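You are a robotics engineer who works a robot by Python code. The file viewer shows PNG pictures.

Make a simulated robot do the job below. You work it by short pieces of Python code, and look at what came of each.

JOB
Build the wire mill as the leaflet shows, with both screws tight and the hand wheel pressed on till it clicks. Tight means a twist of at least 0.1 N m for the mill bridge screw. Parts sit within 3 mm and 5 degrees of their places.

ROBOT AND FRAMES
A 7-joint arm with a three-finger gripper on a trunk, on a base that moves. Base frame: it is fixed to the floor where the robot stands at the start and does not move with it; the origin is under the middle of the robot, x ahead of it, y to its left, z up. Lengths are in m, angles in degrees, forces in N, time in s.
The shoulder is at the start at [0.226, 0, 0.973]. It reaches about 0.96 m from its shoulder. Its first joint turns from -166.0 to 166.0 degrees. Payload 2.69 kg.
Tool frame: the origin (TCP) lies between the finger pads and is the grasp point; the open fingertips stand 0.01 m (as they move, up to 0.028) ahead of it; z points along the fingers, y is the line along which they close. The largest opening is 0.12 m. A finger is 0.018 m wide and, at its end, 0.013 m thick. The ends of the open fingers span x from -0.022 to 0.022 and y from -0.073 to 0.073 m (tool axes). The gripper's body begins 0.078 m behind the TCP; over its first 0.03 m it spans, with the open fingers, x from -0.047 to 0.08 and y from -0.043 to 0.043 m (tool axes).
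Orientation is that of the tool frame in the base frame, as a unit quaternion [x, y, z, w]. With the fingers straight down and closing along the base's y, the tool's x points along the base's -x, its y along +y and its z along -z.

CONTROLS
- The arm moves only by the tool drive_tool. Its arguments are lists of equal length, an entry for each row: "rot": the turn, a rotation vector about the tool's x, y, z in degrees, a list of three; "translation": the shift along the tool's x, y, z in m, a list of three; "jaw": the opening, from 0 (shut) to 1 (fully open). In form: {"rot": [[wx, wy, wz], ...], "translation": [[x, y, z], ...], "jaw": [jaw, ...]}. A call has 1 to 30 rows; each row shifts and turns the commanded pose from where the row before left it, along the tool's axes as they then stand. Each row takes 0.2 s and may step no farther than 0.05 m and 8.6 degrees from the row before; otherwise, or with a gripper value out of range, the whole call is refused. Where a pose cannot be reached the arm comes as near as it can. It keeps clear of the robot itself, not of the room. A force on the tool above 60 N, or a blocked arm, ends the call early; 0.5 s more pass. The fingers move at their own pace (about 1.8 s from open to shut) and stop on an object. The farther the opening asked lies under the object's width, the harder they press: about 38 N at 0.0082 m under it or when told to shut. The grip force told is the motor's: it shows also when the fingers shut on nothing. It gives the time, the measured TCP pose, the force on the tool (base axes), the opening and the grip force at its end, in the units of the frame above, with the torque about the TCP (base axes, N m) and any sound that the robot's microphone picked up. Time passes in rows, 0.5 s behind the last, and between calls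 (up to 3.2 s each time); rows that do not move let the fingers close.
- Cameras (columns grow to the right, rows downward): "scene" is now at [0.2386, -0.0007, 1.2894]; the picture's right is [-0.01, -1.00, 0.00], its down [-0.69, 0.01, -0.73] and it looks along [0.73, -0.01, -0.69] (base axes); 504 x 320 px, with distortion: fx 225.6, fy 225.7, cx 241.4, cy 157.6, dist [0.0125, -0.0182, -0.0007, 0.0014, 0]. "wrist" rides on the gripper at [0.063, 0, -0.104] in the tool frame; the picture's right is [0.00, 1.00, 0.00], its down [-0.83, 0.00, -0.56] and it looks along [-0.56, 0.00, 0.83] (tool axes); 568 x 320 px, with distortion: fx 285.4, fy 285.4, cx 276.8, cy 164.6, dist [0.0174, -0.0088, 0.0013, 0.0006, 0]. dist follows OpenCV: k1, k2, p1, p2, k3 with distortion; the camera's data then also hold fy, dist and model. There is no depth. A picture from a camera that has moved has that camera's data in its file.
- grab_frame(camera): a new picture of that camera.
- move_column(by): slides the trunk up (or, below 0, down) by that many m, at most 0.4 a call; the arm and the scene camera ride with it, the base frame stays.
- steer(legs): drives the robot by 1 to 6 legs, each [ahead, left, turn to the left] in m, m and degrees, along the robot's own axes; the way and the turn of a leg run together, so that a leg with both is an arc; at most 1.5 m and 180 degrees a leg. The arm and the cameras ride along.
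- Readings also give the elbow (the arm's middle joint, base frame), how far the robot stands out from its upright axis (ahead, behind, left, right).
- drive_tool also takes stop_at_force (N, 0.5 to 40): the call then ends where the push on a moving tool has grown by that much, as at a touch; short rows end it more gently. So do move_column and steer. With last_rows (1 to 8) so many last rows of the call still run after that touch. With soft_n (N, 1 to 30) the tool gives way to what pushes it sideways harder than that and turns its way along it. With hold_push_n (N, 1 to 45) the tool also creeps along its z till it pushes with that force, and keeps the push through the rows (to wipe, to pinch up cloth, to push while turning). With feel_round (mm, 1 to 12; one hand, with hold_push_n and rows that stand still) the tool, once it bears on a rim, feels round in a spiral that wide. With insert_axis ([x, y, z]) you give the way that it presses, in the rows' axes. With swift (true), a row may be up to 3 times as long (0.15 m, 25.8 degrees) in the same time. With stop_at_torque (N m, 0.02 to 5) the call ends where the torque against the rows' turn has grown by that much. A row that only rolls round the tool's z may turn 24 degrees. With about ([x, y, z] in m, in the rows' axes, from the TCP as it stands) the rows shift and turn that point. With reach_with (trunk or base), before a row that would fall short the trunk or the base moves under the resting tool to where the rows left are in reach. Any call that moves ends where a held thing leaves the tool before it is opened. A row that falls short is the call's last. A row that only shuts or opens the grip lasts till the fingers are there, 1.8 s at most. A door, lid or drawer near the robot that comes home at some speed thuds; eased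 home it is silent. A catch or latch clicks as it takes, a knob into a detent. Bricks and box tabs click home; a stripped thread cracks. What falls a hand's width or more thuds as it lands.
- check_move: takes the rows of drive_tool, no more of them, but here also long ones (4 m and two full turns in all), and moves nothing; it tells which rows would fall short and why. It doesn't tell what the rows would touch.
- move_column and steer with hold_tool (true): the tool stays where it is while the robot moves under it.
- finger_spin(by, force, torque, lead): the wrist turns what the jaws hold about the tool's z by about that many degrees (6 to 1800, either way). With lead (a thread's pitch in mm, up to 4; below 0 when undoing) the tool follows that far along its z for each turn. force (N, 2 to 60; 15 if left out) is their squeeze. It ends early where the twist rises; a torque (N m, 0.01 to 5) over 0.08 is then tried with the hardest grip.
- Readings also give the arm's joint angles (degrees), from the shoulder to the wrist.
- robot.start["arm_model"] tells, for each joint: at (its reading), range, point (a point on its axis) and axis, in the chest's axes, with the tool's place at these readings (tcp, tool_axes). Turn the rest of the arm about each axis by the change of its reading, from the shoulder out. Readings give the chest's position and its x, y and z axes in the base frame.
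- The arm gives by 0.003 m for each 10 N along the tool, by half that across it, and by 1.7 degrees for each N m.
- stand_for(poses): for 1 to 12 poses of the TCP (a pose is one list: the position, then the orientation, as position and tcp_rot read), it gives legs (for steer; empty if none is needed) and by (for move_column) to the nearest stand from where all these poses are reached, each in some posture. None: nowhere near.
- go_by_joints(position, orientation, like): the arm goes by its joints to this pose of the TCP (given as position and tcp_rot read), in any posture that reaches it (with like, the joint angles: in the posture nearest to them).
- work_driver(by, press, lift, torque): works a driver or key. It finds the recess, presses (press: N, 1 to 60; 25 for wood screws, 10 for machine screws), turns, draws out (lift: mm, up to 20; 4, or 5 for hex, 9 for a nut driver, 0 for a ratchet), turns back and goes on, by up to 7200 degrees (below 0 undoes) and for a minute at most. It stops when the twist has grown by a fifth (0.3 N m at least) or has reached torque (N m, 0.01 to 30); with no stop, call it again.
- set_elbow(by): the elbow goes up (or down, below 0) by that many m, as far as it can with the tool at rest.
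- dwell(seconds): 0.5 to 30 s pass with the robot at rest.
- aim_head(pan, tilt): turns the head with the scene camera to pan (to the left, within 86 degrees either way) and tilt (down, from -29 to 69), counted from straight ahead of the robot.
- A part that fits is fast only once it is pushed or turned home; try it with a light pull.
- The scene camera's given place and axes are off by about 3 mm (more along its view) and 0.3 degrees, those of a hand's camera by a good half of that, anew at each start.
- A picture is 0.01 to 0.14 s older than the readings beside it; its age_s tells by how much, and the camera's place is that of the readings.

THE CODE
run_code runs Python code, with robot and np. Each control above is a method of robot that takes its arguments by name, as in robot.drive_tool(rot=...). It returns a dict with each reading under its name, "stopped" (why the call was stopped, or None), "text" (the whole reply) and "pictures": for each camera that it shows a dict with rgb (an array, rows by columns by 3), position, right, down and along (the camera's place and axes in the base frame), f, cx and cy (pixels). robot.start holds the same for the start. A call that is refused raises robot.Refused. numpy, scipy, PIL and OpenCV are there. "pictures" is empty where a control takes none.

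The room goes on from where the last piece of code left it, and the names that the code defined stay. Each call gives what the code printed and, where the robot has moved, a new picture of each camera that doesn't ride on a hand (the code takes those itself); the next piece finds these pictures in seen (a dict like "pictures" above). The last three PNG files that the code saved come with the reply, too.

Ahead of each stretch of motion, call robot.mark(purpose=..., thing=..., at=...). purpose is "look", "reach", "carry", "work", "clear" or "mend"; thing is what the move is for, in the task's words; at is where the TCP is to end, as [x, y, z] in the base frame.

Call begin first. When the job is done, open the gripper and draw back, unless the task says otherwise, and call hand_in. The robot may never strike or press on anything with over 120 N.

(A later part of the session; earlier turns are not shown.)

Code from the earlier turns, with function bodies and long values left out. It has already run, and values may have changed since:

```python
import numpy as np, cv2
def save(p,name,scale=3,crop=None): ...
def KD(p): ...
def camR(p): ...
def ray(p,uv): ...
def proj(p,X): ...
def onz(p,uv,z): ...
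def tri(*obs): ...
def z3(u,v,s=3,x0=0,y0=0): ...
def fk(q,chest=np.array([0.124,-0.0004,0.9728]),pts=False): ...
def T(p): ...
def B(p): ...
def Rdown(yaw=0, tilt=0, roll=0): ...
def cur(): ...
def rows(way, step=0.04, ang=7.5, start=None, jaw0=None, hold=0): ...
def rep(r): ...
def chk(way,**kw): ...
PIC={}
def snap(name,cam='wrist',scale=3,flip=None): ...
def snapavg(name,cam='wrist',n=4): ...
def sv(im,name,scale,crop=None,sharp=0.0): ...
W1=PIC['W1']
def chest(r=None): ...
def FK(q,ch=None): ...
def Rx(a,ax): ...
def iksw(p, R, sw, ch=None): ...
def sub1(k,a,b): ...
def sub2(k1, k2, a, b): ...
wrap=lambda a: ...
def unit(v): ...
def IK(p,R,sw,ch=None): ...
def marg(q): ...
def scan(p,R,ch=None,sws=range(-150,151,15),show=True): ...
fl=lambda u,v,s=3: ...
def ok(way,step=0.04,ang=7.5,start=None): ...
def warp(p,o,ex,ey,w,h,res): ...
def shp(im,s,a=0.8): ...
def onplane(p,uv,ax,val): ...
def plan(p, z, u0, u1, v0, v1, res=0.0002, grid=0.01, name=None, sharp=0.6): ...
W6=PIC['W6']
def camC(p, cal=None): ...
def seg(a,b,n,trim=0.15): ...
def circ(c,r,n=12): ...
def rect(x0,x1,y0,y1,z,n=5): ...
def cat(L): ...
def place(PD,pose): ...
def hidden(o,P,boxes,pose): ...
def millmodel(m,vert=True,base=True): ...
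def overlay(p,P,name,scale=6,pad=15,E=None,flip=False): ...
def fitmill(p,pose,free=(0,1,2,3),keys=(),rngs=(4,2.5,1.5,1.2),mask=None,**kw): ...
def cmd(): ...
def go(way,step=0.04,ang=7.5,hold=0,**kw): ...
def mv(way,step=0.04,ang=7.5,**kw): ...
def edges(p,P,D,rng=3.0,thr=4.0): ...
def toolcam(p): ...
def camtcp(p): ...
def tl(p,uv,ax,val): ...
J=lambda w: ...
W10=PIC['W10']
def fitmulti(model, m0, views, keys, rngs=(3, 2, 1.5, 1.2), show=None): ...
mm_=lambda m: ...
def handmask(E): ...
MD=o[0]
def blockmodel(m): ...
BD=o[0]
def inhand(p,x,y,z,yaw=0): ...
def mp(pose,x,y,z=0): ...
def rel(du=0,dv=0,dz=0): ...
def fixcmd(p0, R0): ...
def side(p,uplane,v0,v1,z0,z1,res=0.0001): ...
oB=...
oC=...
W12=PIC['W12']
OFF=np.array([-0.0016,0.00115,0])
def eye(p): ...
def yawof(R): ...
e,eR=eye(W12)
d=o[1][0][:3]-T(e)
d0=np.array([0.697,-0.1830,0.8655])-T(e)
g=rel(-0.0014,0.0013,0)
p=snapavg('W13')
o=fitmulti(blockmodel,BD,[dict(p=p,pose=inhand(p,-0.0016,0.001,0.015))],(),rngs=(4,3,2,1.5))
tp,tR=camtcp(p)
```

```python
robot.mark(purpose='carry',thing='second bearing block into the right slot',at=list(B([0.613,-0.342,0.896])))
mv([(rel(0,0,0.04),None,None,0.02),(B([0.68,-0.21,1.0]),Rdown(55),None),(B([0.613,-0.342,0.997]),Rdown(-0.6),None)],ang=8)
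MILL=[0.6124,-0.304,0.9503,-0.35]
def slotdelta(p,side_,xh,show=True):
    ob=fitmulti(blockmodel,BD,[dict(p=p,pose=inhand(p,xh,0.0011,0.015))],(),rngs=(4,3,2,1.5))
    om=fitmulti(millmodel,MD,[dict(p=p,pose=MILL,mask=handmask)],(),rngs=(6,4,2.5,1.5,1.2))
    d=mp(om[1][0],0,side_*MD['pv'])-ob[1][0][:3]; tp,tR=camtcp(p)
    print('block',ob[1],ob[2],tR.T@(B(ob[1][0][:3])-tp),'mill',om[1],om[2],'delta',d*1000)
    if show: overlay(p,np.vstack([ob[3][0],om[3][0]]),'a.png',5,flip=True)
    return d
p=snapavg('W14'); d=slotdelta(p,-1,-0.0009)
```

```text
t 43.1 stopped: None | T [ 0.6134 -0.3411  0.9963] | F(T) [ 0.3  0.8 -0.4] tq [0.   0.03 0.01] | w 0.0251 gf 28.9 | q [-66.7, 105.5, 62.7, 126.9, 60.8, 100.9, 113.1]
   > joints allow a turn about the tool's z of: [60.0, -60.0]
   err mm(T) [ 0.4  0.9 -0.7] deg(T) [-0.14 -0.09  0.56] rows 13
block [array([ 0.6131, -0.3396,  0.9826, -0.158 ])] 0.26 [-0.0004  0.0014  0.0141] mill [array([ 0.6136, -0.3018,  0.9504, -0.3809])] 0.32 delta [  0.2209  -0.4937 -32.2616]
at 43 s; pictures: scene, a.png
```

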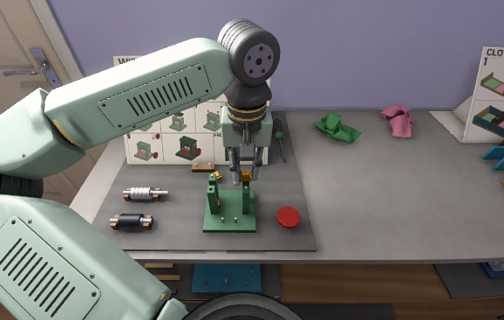

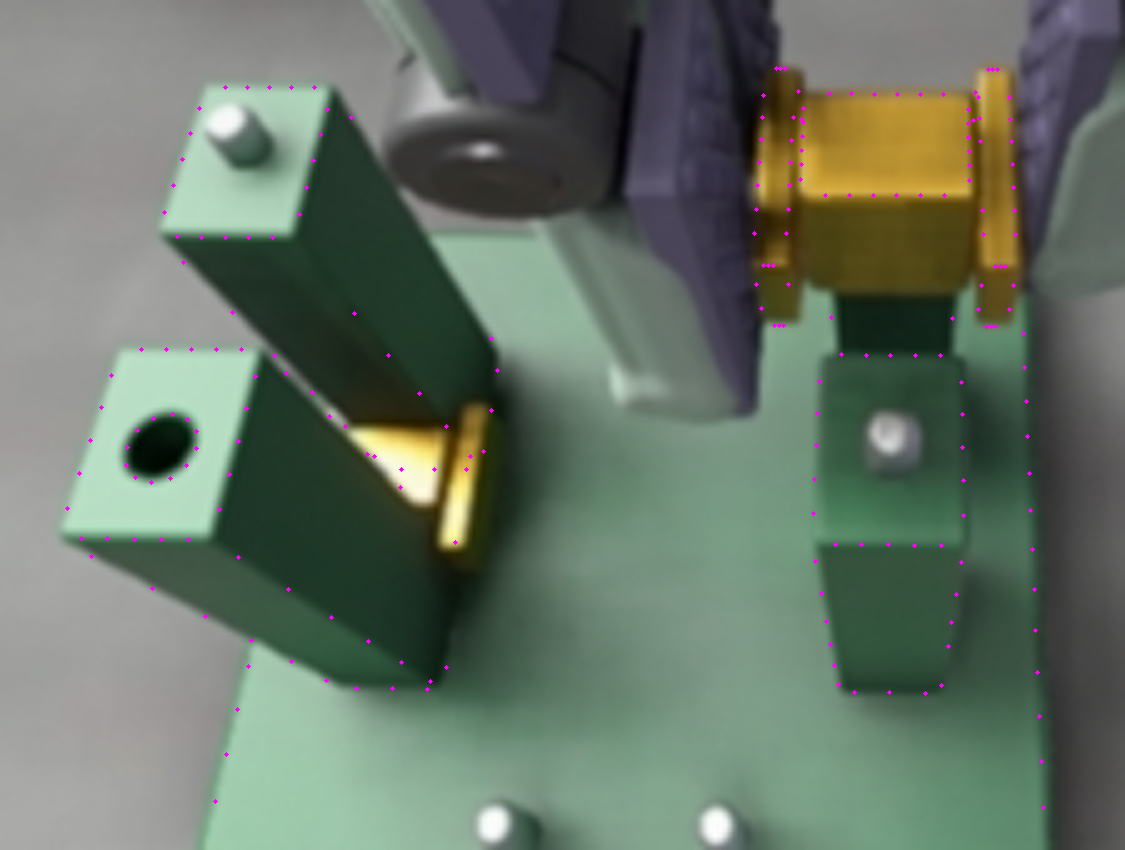

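```python
g=rel(0.0003,-0.0005,0); c0=(g,cmd()[1])
mv([(g+[0,0,-0.008],None,None,0.005),(g+[0,0,-0.094],None,None,0.01),(g+[0,0,-0.106],None,None,0.002)],stop_at_force=6)
fixcmd(*c0)
p=snapavg('W15'); sv(p['rgb'][::-1,::-1],'a.png',3)
```

```text
t 44.5 stopped: stopped in row 4: the force on the tool changed by as much as was asked; the commanded pose now lies on the row's line, as far along as the tool got | T [ 0.6141 -0.3426  0.9857] | F(T) [ 0.8 -0.3  0.5] tq [-0.   -0.03  0.02] | w 0.0251 gf 29.4 | q [-66.5, 104.8, 64.0, 127.7, 62.1, 100.2, 112.9]
   > joints allow a turn about the tool's z of: [60.0, -70.0]
   > stopped in row 4: the force on the tool changed by as much as was asked; the commanded pose now lies on the row's line, as far along as the tool got
   err mm(T) [ 0.8 -0.1 94.7] deg(T) [-0.14 -0.09  0.31] rows 17
   (cmd reset to measured)
at 44 s; pictures: scene, a.png
```

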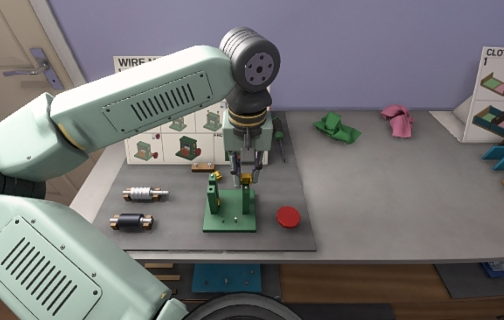

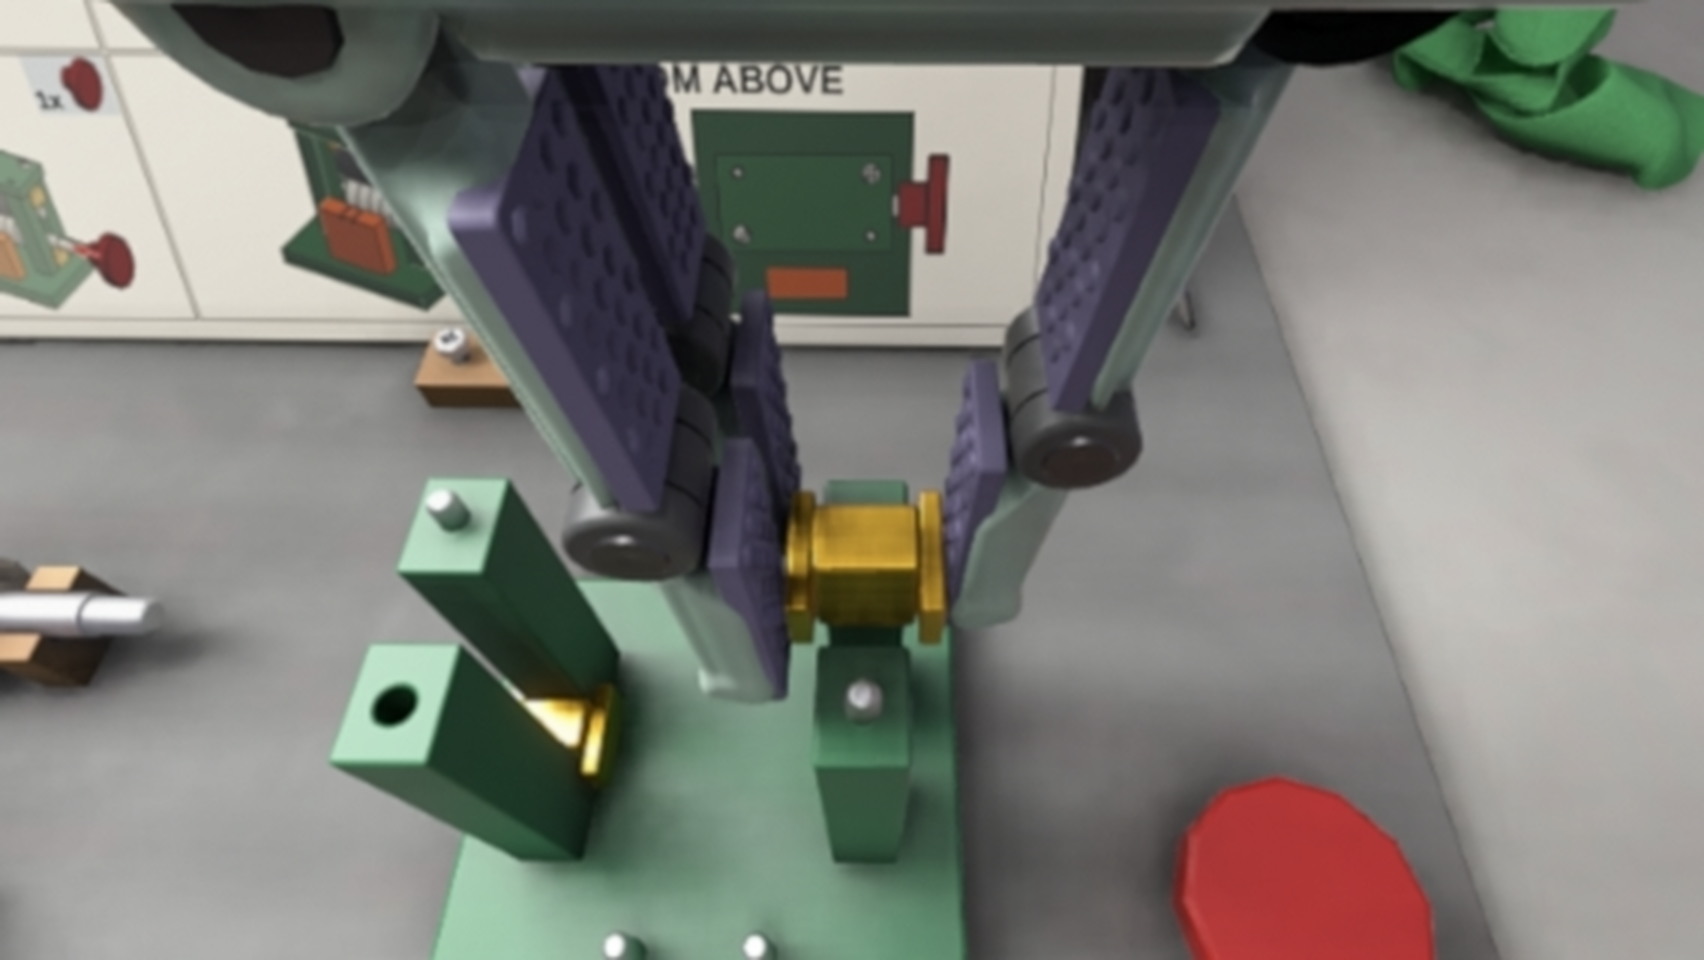

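```python
W15=PIC['W15'];W14=PIC['W14']
d=slotdelta(W15,-1,-0.0009)
om=fitmulti(millmodel,MD,[dict(p=W15,pose=MILL,mask=handmask)],(),rngs=(6,4,2.5,1.5,1.2)); mz=om[1][0]
print('slot',mp(mz,0,-MD['pv']))
plan(W15,mz[2],0.58,0.65,-0.365,-0.315,res=0.00006,grid=0.005,name='b.png')
```

```text
block [array([ 0.6133, -0.3401,  0.9705, -0.3683])] 0.24 [-0.0004  0.0014  0.0143] mill [array([ 0.613 , -0.3013,  0.9487, -0.522 ])] 0.31 delta [ -0.6679   0.5023 -21.7866]
slot [ 0.6127 -0.3396  0.9487]
at 44 s; pictures: a.png, b.png
```

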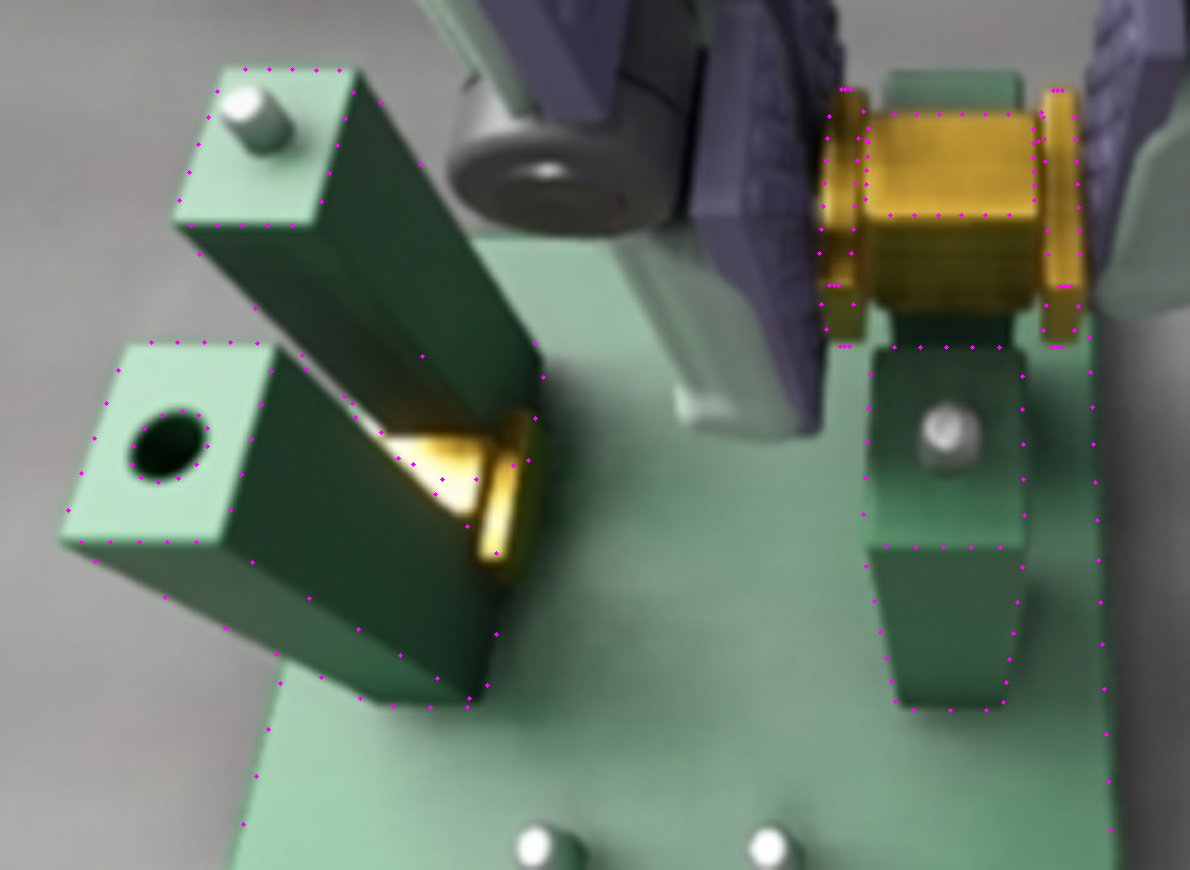

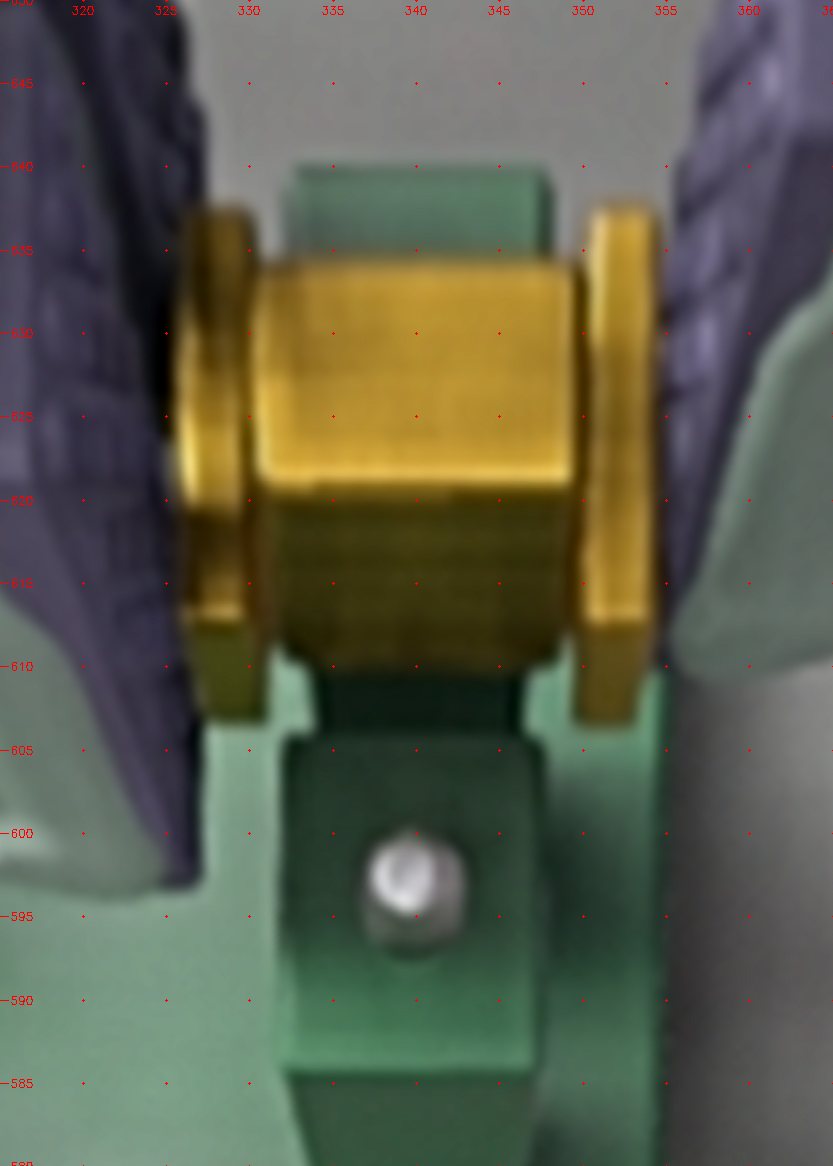

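```python
BD={k:v*1.024 for k,v in BD.items()}
robot.mark(purpose='mend',thing='second bearing block into the right slot',at=list(B([0.611,-0.342,0.896])))
g=rel(-0.0023,0.0004,0); c0=(g,cmd()[1])
mv([(g+[0,0,0.001],None,None,0.005),(g+[0,0,-0.004],None,None,0.0025),(g+[0,0,-0.084],None,None,0.01),(g+[0,0,-0.094],None,None,0.002)],stop_at_force=6)
fixcmd(*c0)
```

```text
t 49.8 stopped: stopped in row 16: the force on the tool changed by as much as was asked; the commanded pose now lies on the row's line, as far along as the tool got | T [ 0.6118 -0.3415  0.8971] | F(T) [ 1.  -0.1  0.4] tq [-0.    0.02  0.03] | w 0.0251 gf 28.6 | q [-67.2, 98.5, 75.4, 134.6, 73.7, 94.1, 111.0]
   > joints allow a turn about the tool's z of: [60.0, -140.0]
   > stopped in row 16: the force on the tool changed by as much as was asked; the commanded pose now lies on the row's line, as far along as the tool got
   err mm(T) [0.8 0.6 5.4] deg(T) [-0.14 -0.09  0.31] rows 16
   (cmd reset to measured)
at 50 s; pictures: scene
```

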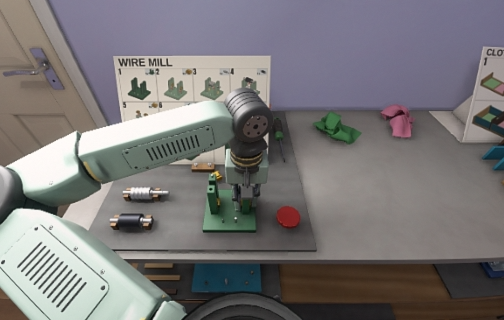

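```python
robot.mark(purpose='clear',thing='second bearing block',at=list(B([0.611,-0.342,0.997])))
go([(None,None,J(0.034))])
mv([(rel(0,0,0.103),None,None,0.035)])
robot.mark(purpose='reach',thing='grooved roller',at=list(B([0.647,-0.072,0.886])))
mv([(B([0.63,-0.17,1.0]),Rdown(52),J(0.05)),(B([0.647,-0.074,0.945]),Rdown(89.5),J(0.056))],ang=8)
p=snapavg('W16'); sv(p['rgb'][::-1,::-1],'a.png',3); print(T(eye(p)[0]),yawof(eye(p)[1]))
plan(p,0.868,0.61,0.68,-0.16,-0.01,res=0.0001,grid=0.005,name='b.png')
plan(W1,0.868,0.61,0.68,-0.16,-0.01,res=0.0001,grid=0.005,name='c.png')
```

```text
t 50.4 stopped: None | T [ 0.6099 -0.342   0.8962] | F(T) [-0.7 -0.   0.1] tq [ 0.   -0.02  0.02] | w 0.0344 gf 0.0 | q [-67.3, 98.5, 75.3, 134.8, 73.6, 94.1, 110.9]
   > mean force: [0.52, 0.2, 0.22]
   > joints allow a turn about the tool's z of: [60.0, -140.0]
   err mm(T) [-1.1  0.1 -0.9] deg(T) [-0.14 -0.09  0.31] rows 1
t 51.5 stopped: None | T [ 0.6123 -0.3429  0.9995] | F(T) [-0.3 -0.3 -0.1] tq [0.01 0.02 0.  ] | w 0.0344 gf 0.0 | q [-66.2, 105.0, 61.8, 126.8, 60.6, 102.0, 112.6]
   > joints allow a turn about the tool's z of: [60.0, -60.0]
   err mm(T) [ 1.3 -0.8 -0.6] deg(T) [-0.16 -0.2   0.31] rows 3
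t 54.4 stopped: None | T [ 0.644  -0.0747  0.9427] | F(T) [-0.2 -0.4  0.3] tq [-0.01  0.03  0.04] | w 0.0557 gf 0.2 | q [-93.2, 104.0, 77.6, 110.4, 72.0, 96.6, 70.2]
   > joints allow a turn about the tool's z of: [100.0, -70.0]
   err mm(T) [-3.  -0.7 -2.3] deg(T) [-0.35  0.32  0.37] rows 12
[ 0.6421 -0.0736  0.9422] 89.82815179693559
at 54 s; pictures: scene, a.png, b.png, c.png
```

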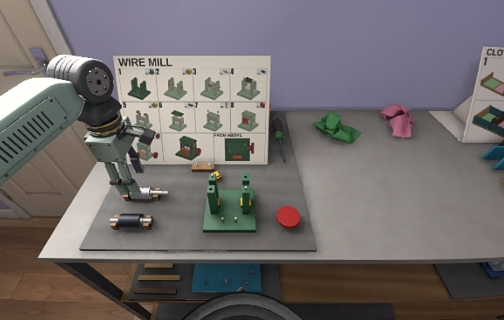

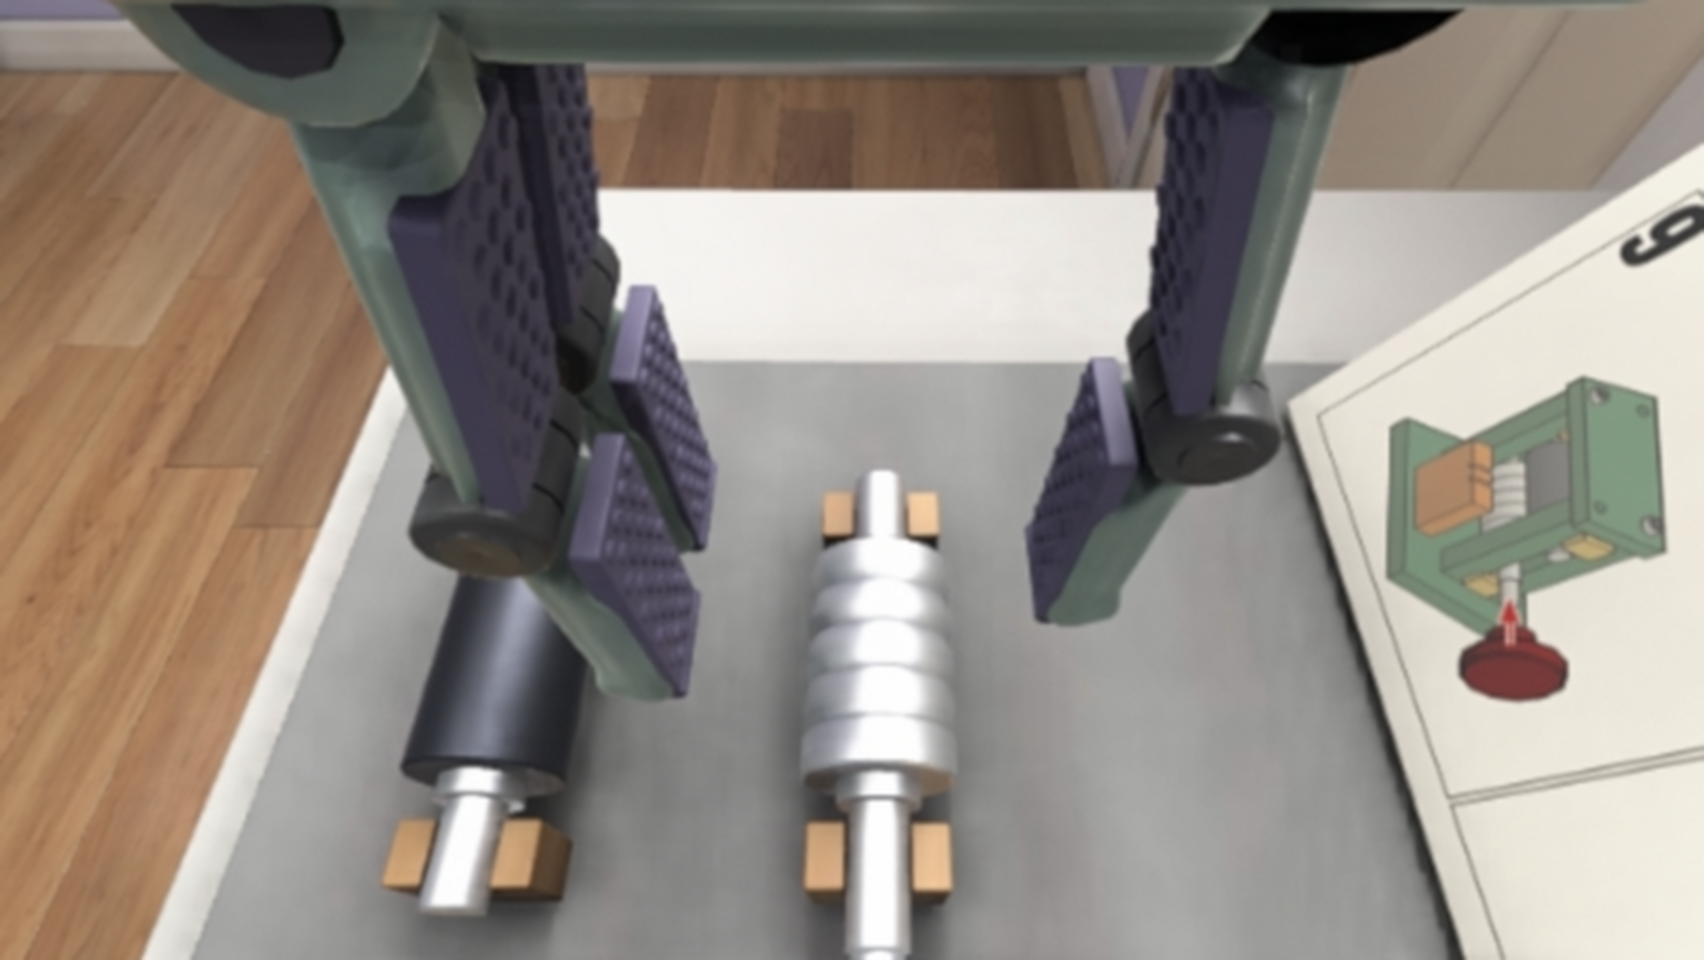

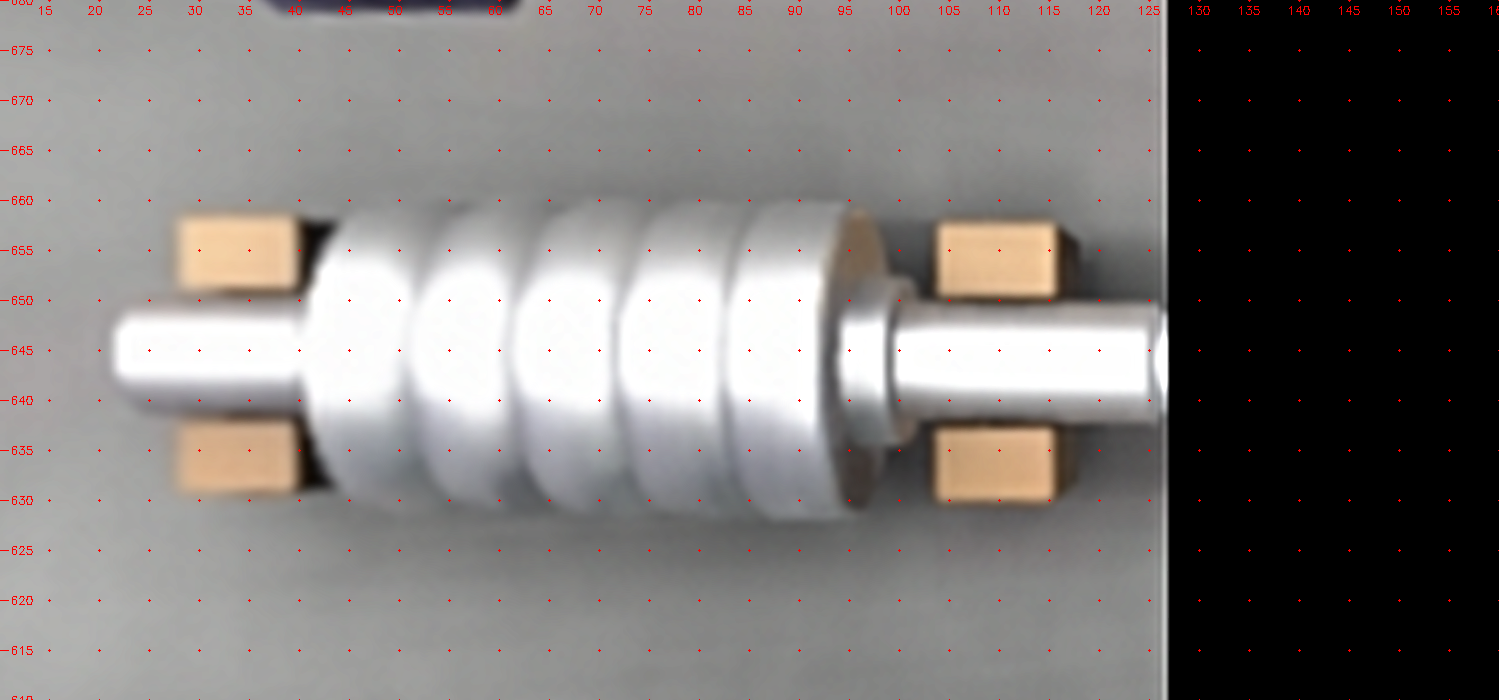

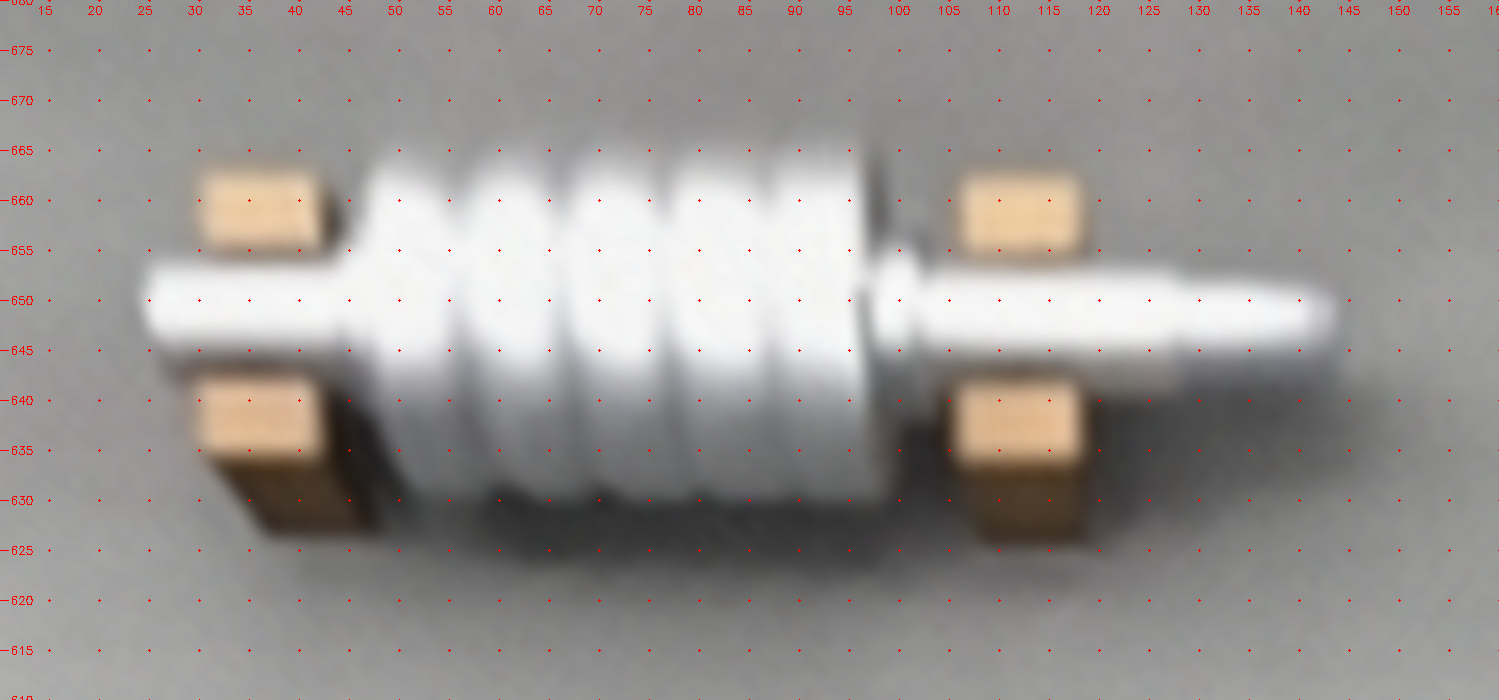

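```python
g=rel(0.0021,0.0023,0)
mv([(np.r_[g[:2],0.905],Rdown(89.2),J(0.046),0.02),(np.r_[g[:2],0.888],None,None,0.01)])
go([(None,None,J(0.022))],hold=1)
p=snapavg('W17'); sv(p['rgb'][::-1,::-1],'a.png',4,(150,60,430,320),0.5); print(T(eye(p)[0]),yawof(eye(p)[1]))
plan(p,0.868,0.61,0.68,-0.16,-0.01,res=0.0001,grid=0.005,name='b.png')
```

```text
t 55.7 stopped: None | T [ 0.6481 -0.0736  0.8861] | F(T) [ 0.2 -0.2 -0.7] tq [-0.01  0.04 -0.01] | w 0.0464 gf 0.1 | q [-93.3, 99.9, 83.1, 112.9, 77.9, 92.2, 70.0]
   > joints allow a turn about the tool's z of: [100.0, -130.0]
   err mm(T) [-1.  -1.9 -1.9] deg(T) [-0.45 -0.16  0.26] rows 5
t 56.8 stopped: None | T [ 0.6476 -0.0737  0.886 ] | F(T) [-1.8 -0.6  0.5] tq [-0.01  0.03  0.07] | w 0.0318 gf 32.8 | q [-93.3, 99.9, 83.2, 112.9, 77.9, 92.2, 69.9]
   > mean force: [-1.04, -0.66, -0.09]
   > joints allow a turn about the tool's z of: [100.0, -130.0]
   err mm(T) [-1.5 -2.  -2. ] deg(T) [-0.41  0.    0.36] rows 2
[ 0.6454 -0.0716  0.8861] 89.43935903878763
at 57 s; pictures: scene, a.png, b.png
```

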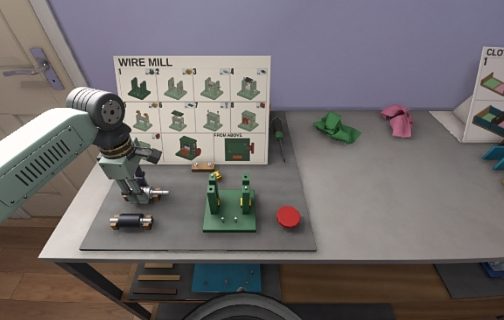

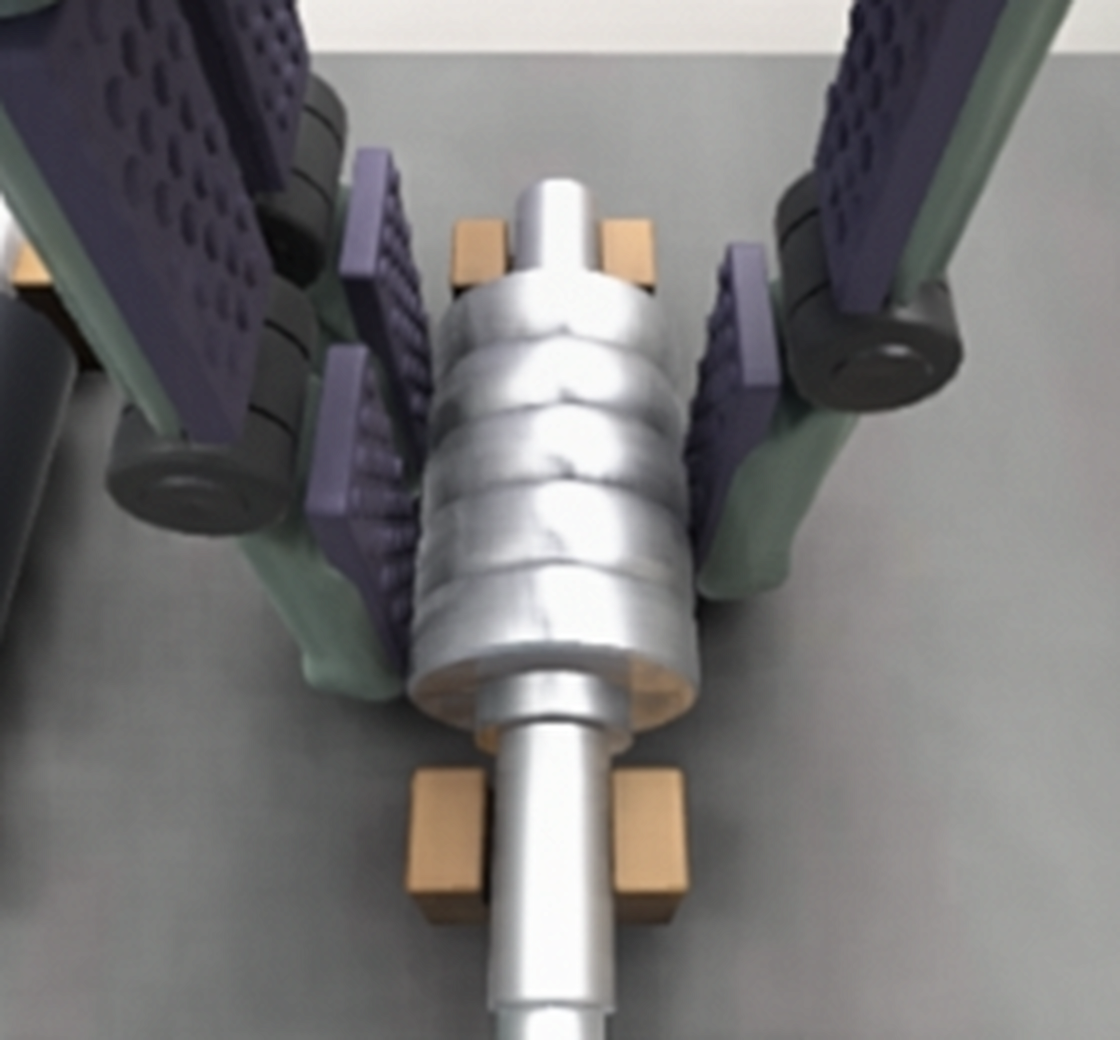

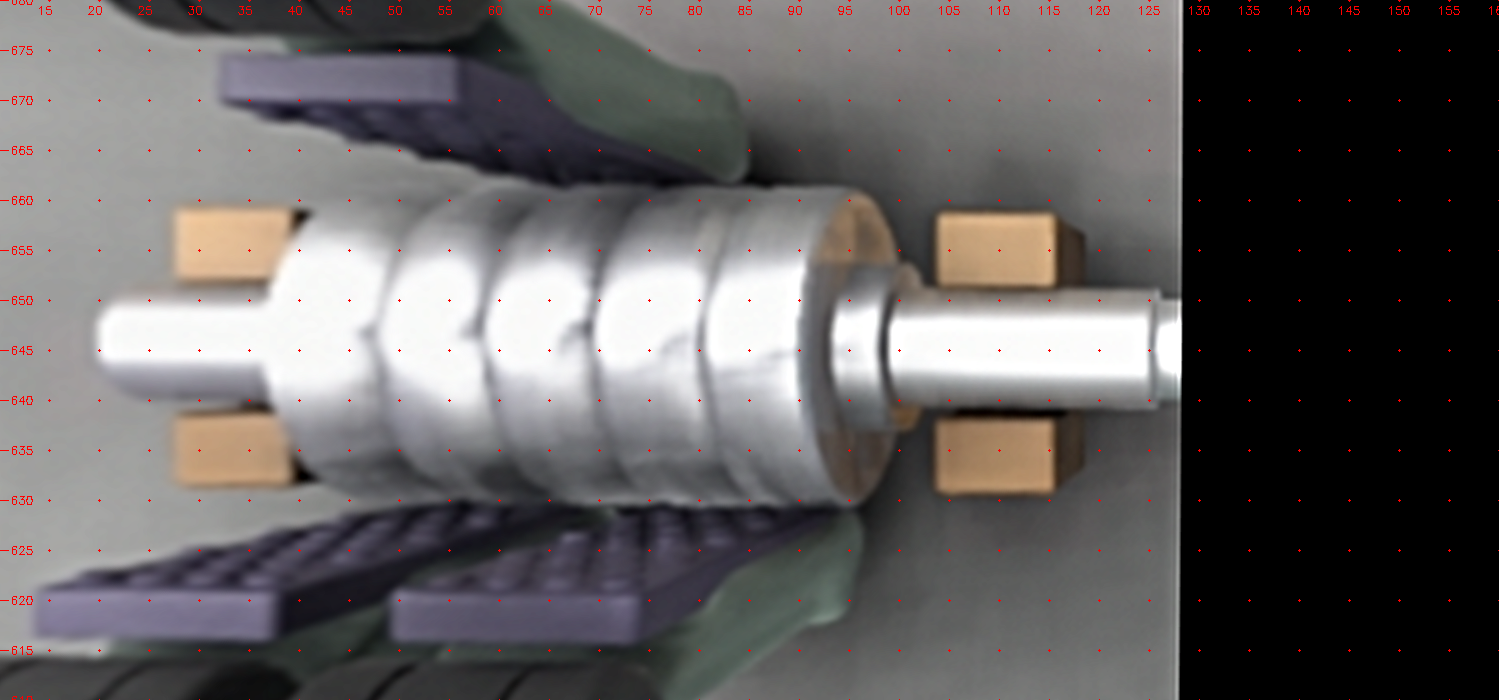

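```python
robot.mark(purpose='carry',thing='grooved roller into the frame',at=list(B([0.612,-0.301,0.907])))
mv([(rel(-0.0005,0,0.03),None,None,0.015),(B([0.64,-0.12,1.0]),None,None),(B([0.6125,-0.28,1.003]),Rdown(89.3),None),(B([0.612,-0.301,0.998]),None,None,0.015),(B([0.612,-0.301,0.985]),None,None,0.01)])
p=snapavg('W18'); sv(p['rgb'][::-1,::-1],'a.png',4,(150,60,430,320),0.5); print(T(eye(p)[0]),yawof(eye(p)[1]))
rollmask=lambda E: ~((E[:,0]>245)&(E[:,0]<315)&(E[:,1]>70))&~((E[:,0]>195)&(E[:,0]<385)&(E[:,1]>125))&~((E[:,0]>262)&(E[:,0]<298))
om=fitmulti(millmodel,MD,[dict(p=p,pose=[0.6092,-0.3002,0.95,-0.3],mask=rollmask)],(),rngs=(6,4,2.5,1.5,1.2)); print(om[1],om[2]); overlay(p,om[3][0],'b.png',5,flip=True)
```

```text
t 60.2 stopped: None | T [ 0.6143 -0.3006  0.9844] | F(T) [-0.6  0.  -3.7] tq [ 0.02  0.05 -0.03] | w 0.0318 gf 34.0 | q [-76.1, 110.0, 66.5, 127.5, 59.6, 95.2, 33.3]
   > joints allow a turn about the tool's z of: [140.0, -20.0]
   err mm(T) [ 2.3  0.4 -0.6] deg(T) [-0.09  0.35  0.32] rows 15
[ 0.6119 -0.2994  0.9837] 89.43021734254351
[array([ 0.6087, -0.3004,  0.9494, -0.4065])] 0.15
at 60 s; pictures: scene, a.png, b.png
```

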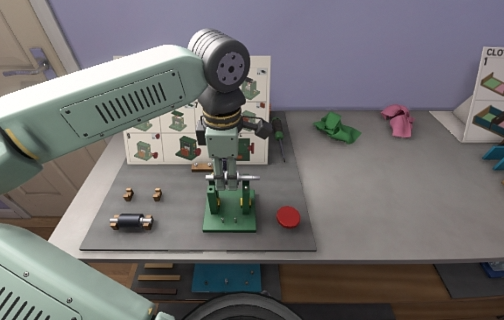

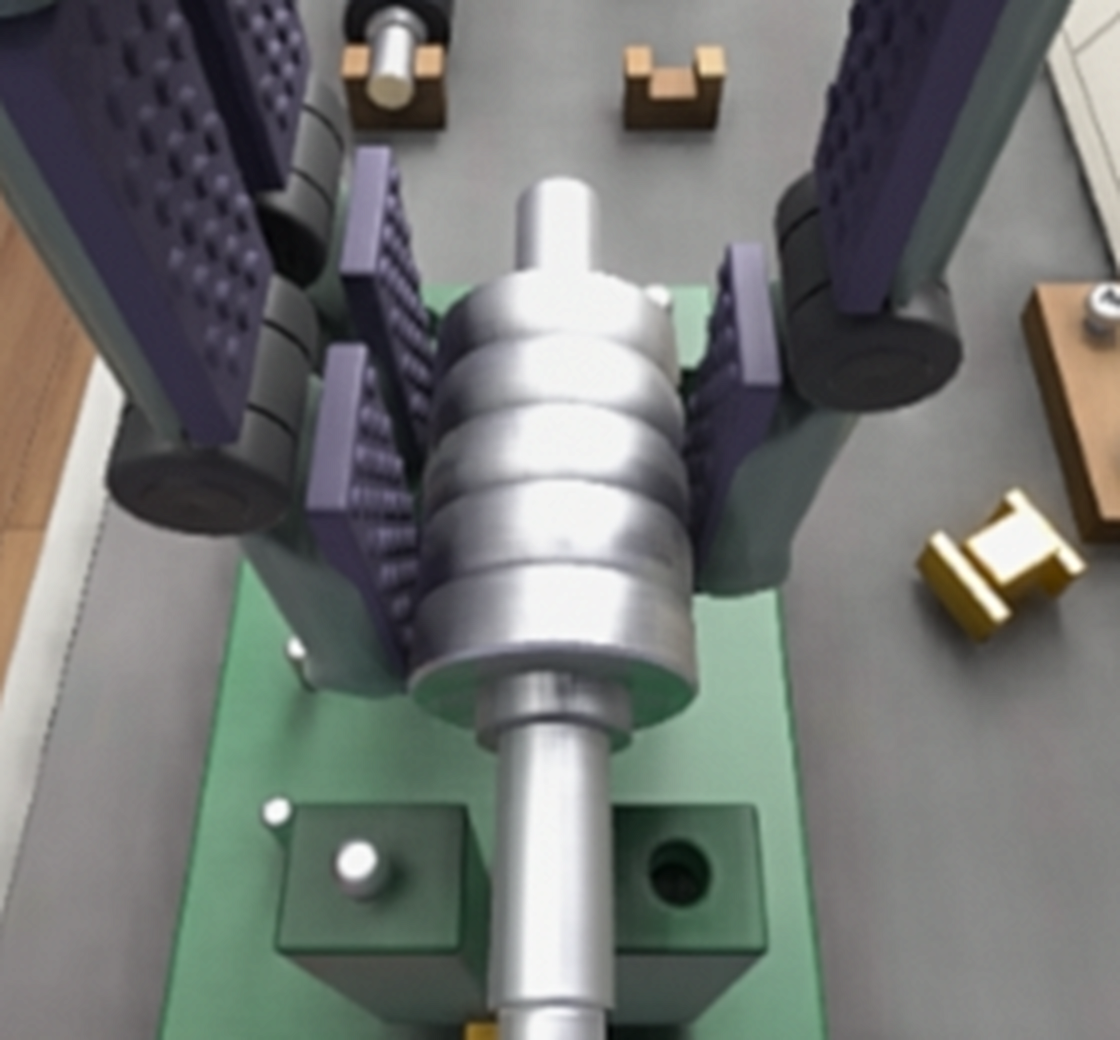

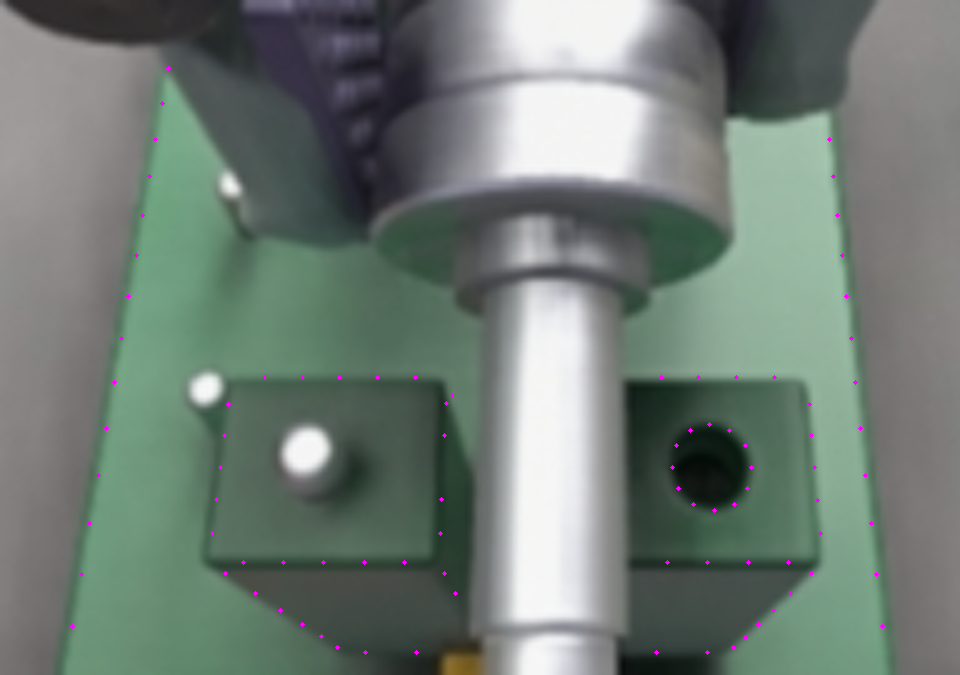

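```python
mv([(rel(-0.0031,-0.0015,-0.006),None,None,0.004)])
def rolldelta(name,dv=0.0005):
    p=snapavg(name); e,eR=eye(p)
    om=fitmulti(millmodel,MD,[dict(p=p,pose=[0.6087,-0.3004,0.9494,-0.4],mask=rollmask)],(),rngs=(6,4,2.5,1.5,1.2))
    d=om[1][0][:3]-T(e)-[-0.0001,dv,0]; print(om[1],om[2],yawof(eR),'delta',d*1000); sv(p['rgb'][::-1,::-1],'a.png',4,(150,60,430,320),0.5); return d
d=rolldelta('W19')
```

```text
t 60.9 stopped: None | T [ 0.6093 -0.3016  0.9776] | F(T) [ 0.1 -0.  -4.5] tq [ 0.    0.   -0.03] | w 0.0318 gf 33.5 | q [-76.4, 109.7, 66.7, 128.7, 60.0, 94.7, 32.8]
   > joints allow a turn about the tool's z of: [150.0, -20.0]
   err mm(T) [ 0.4  0.9 -1.4] deg(T) [-0.19  0.29  0.16] rows 2
[array([ 0.6097, -0.2999,  0.9496, -0.4371])] 0.19 89.34763246189614 delta [  0.8029  -0.4467 -28.5159]
at 61 s; pictures: scene, a.png
```

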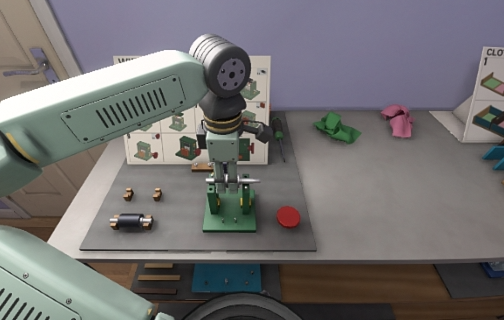

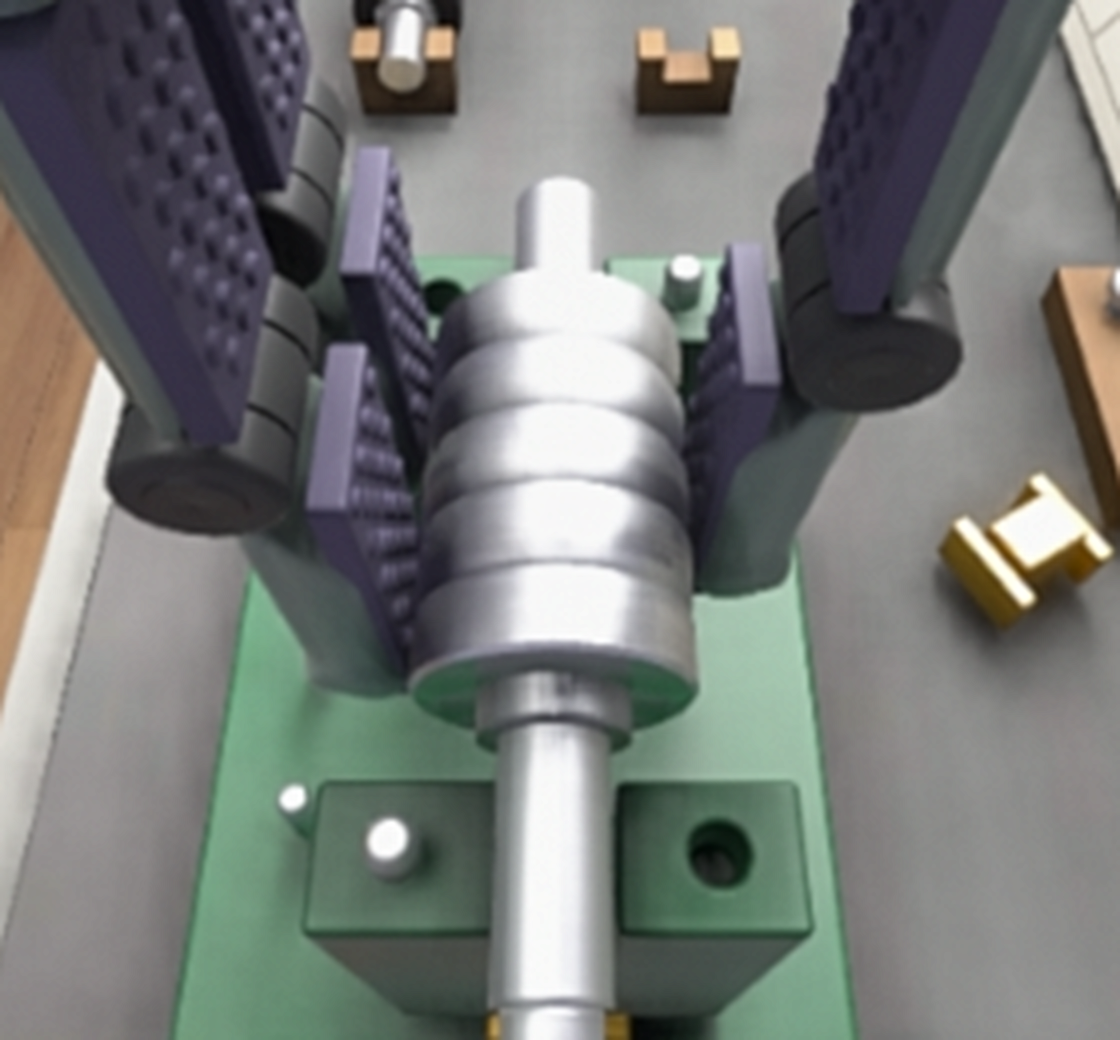

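```python
g=rel(0.0005,-0.0004,0); c0=(g,cmd()[1])
mv([(g+[0,0,-0.014],None,None,0.003),(g+[0,0,-0.066],None,None,0.01),(g+[0,0,-0.078],None,None,0.002)],stop_at_force=8)
fixcmd(*c0)
p=snapavg('W20'); sv(p['rgb'][::-1,::-1],'a.png',3)
```

```text
t 65.2 stopped: stopped in row 14: the force on the tool changed by as much as was asked; the commanded pose now lies on the row's line, as far along as the tool got | T [ 0.6102 -0.3029  0.9102] | F(T) [-0.1  0.9 -2.5] tq [-0.05 -0.02 -0.04] | w 0.0318 gf 33.1 | q [-75.9, 105.7, 75.8, 133.9, 68.8, 88.8, 30.6]
   > joints allow a turn about the tool's z of: [150.0, -60.0]
   > stopped in row 14: the force on the tool changed by as much as was asked; the commanded pose now lies on the row's line, as far along as the tool got
   err mm(T) [0.8 0.  9.2] deg(T) [-0.32  0.06  0.16] rows 17
   (cmd reset to measured)
at 65 s; pictures: scene, a.png
```

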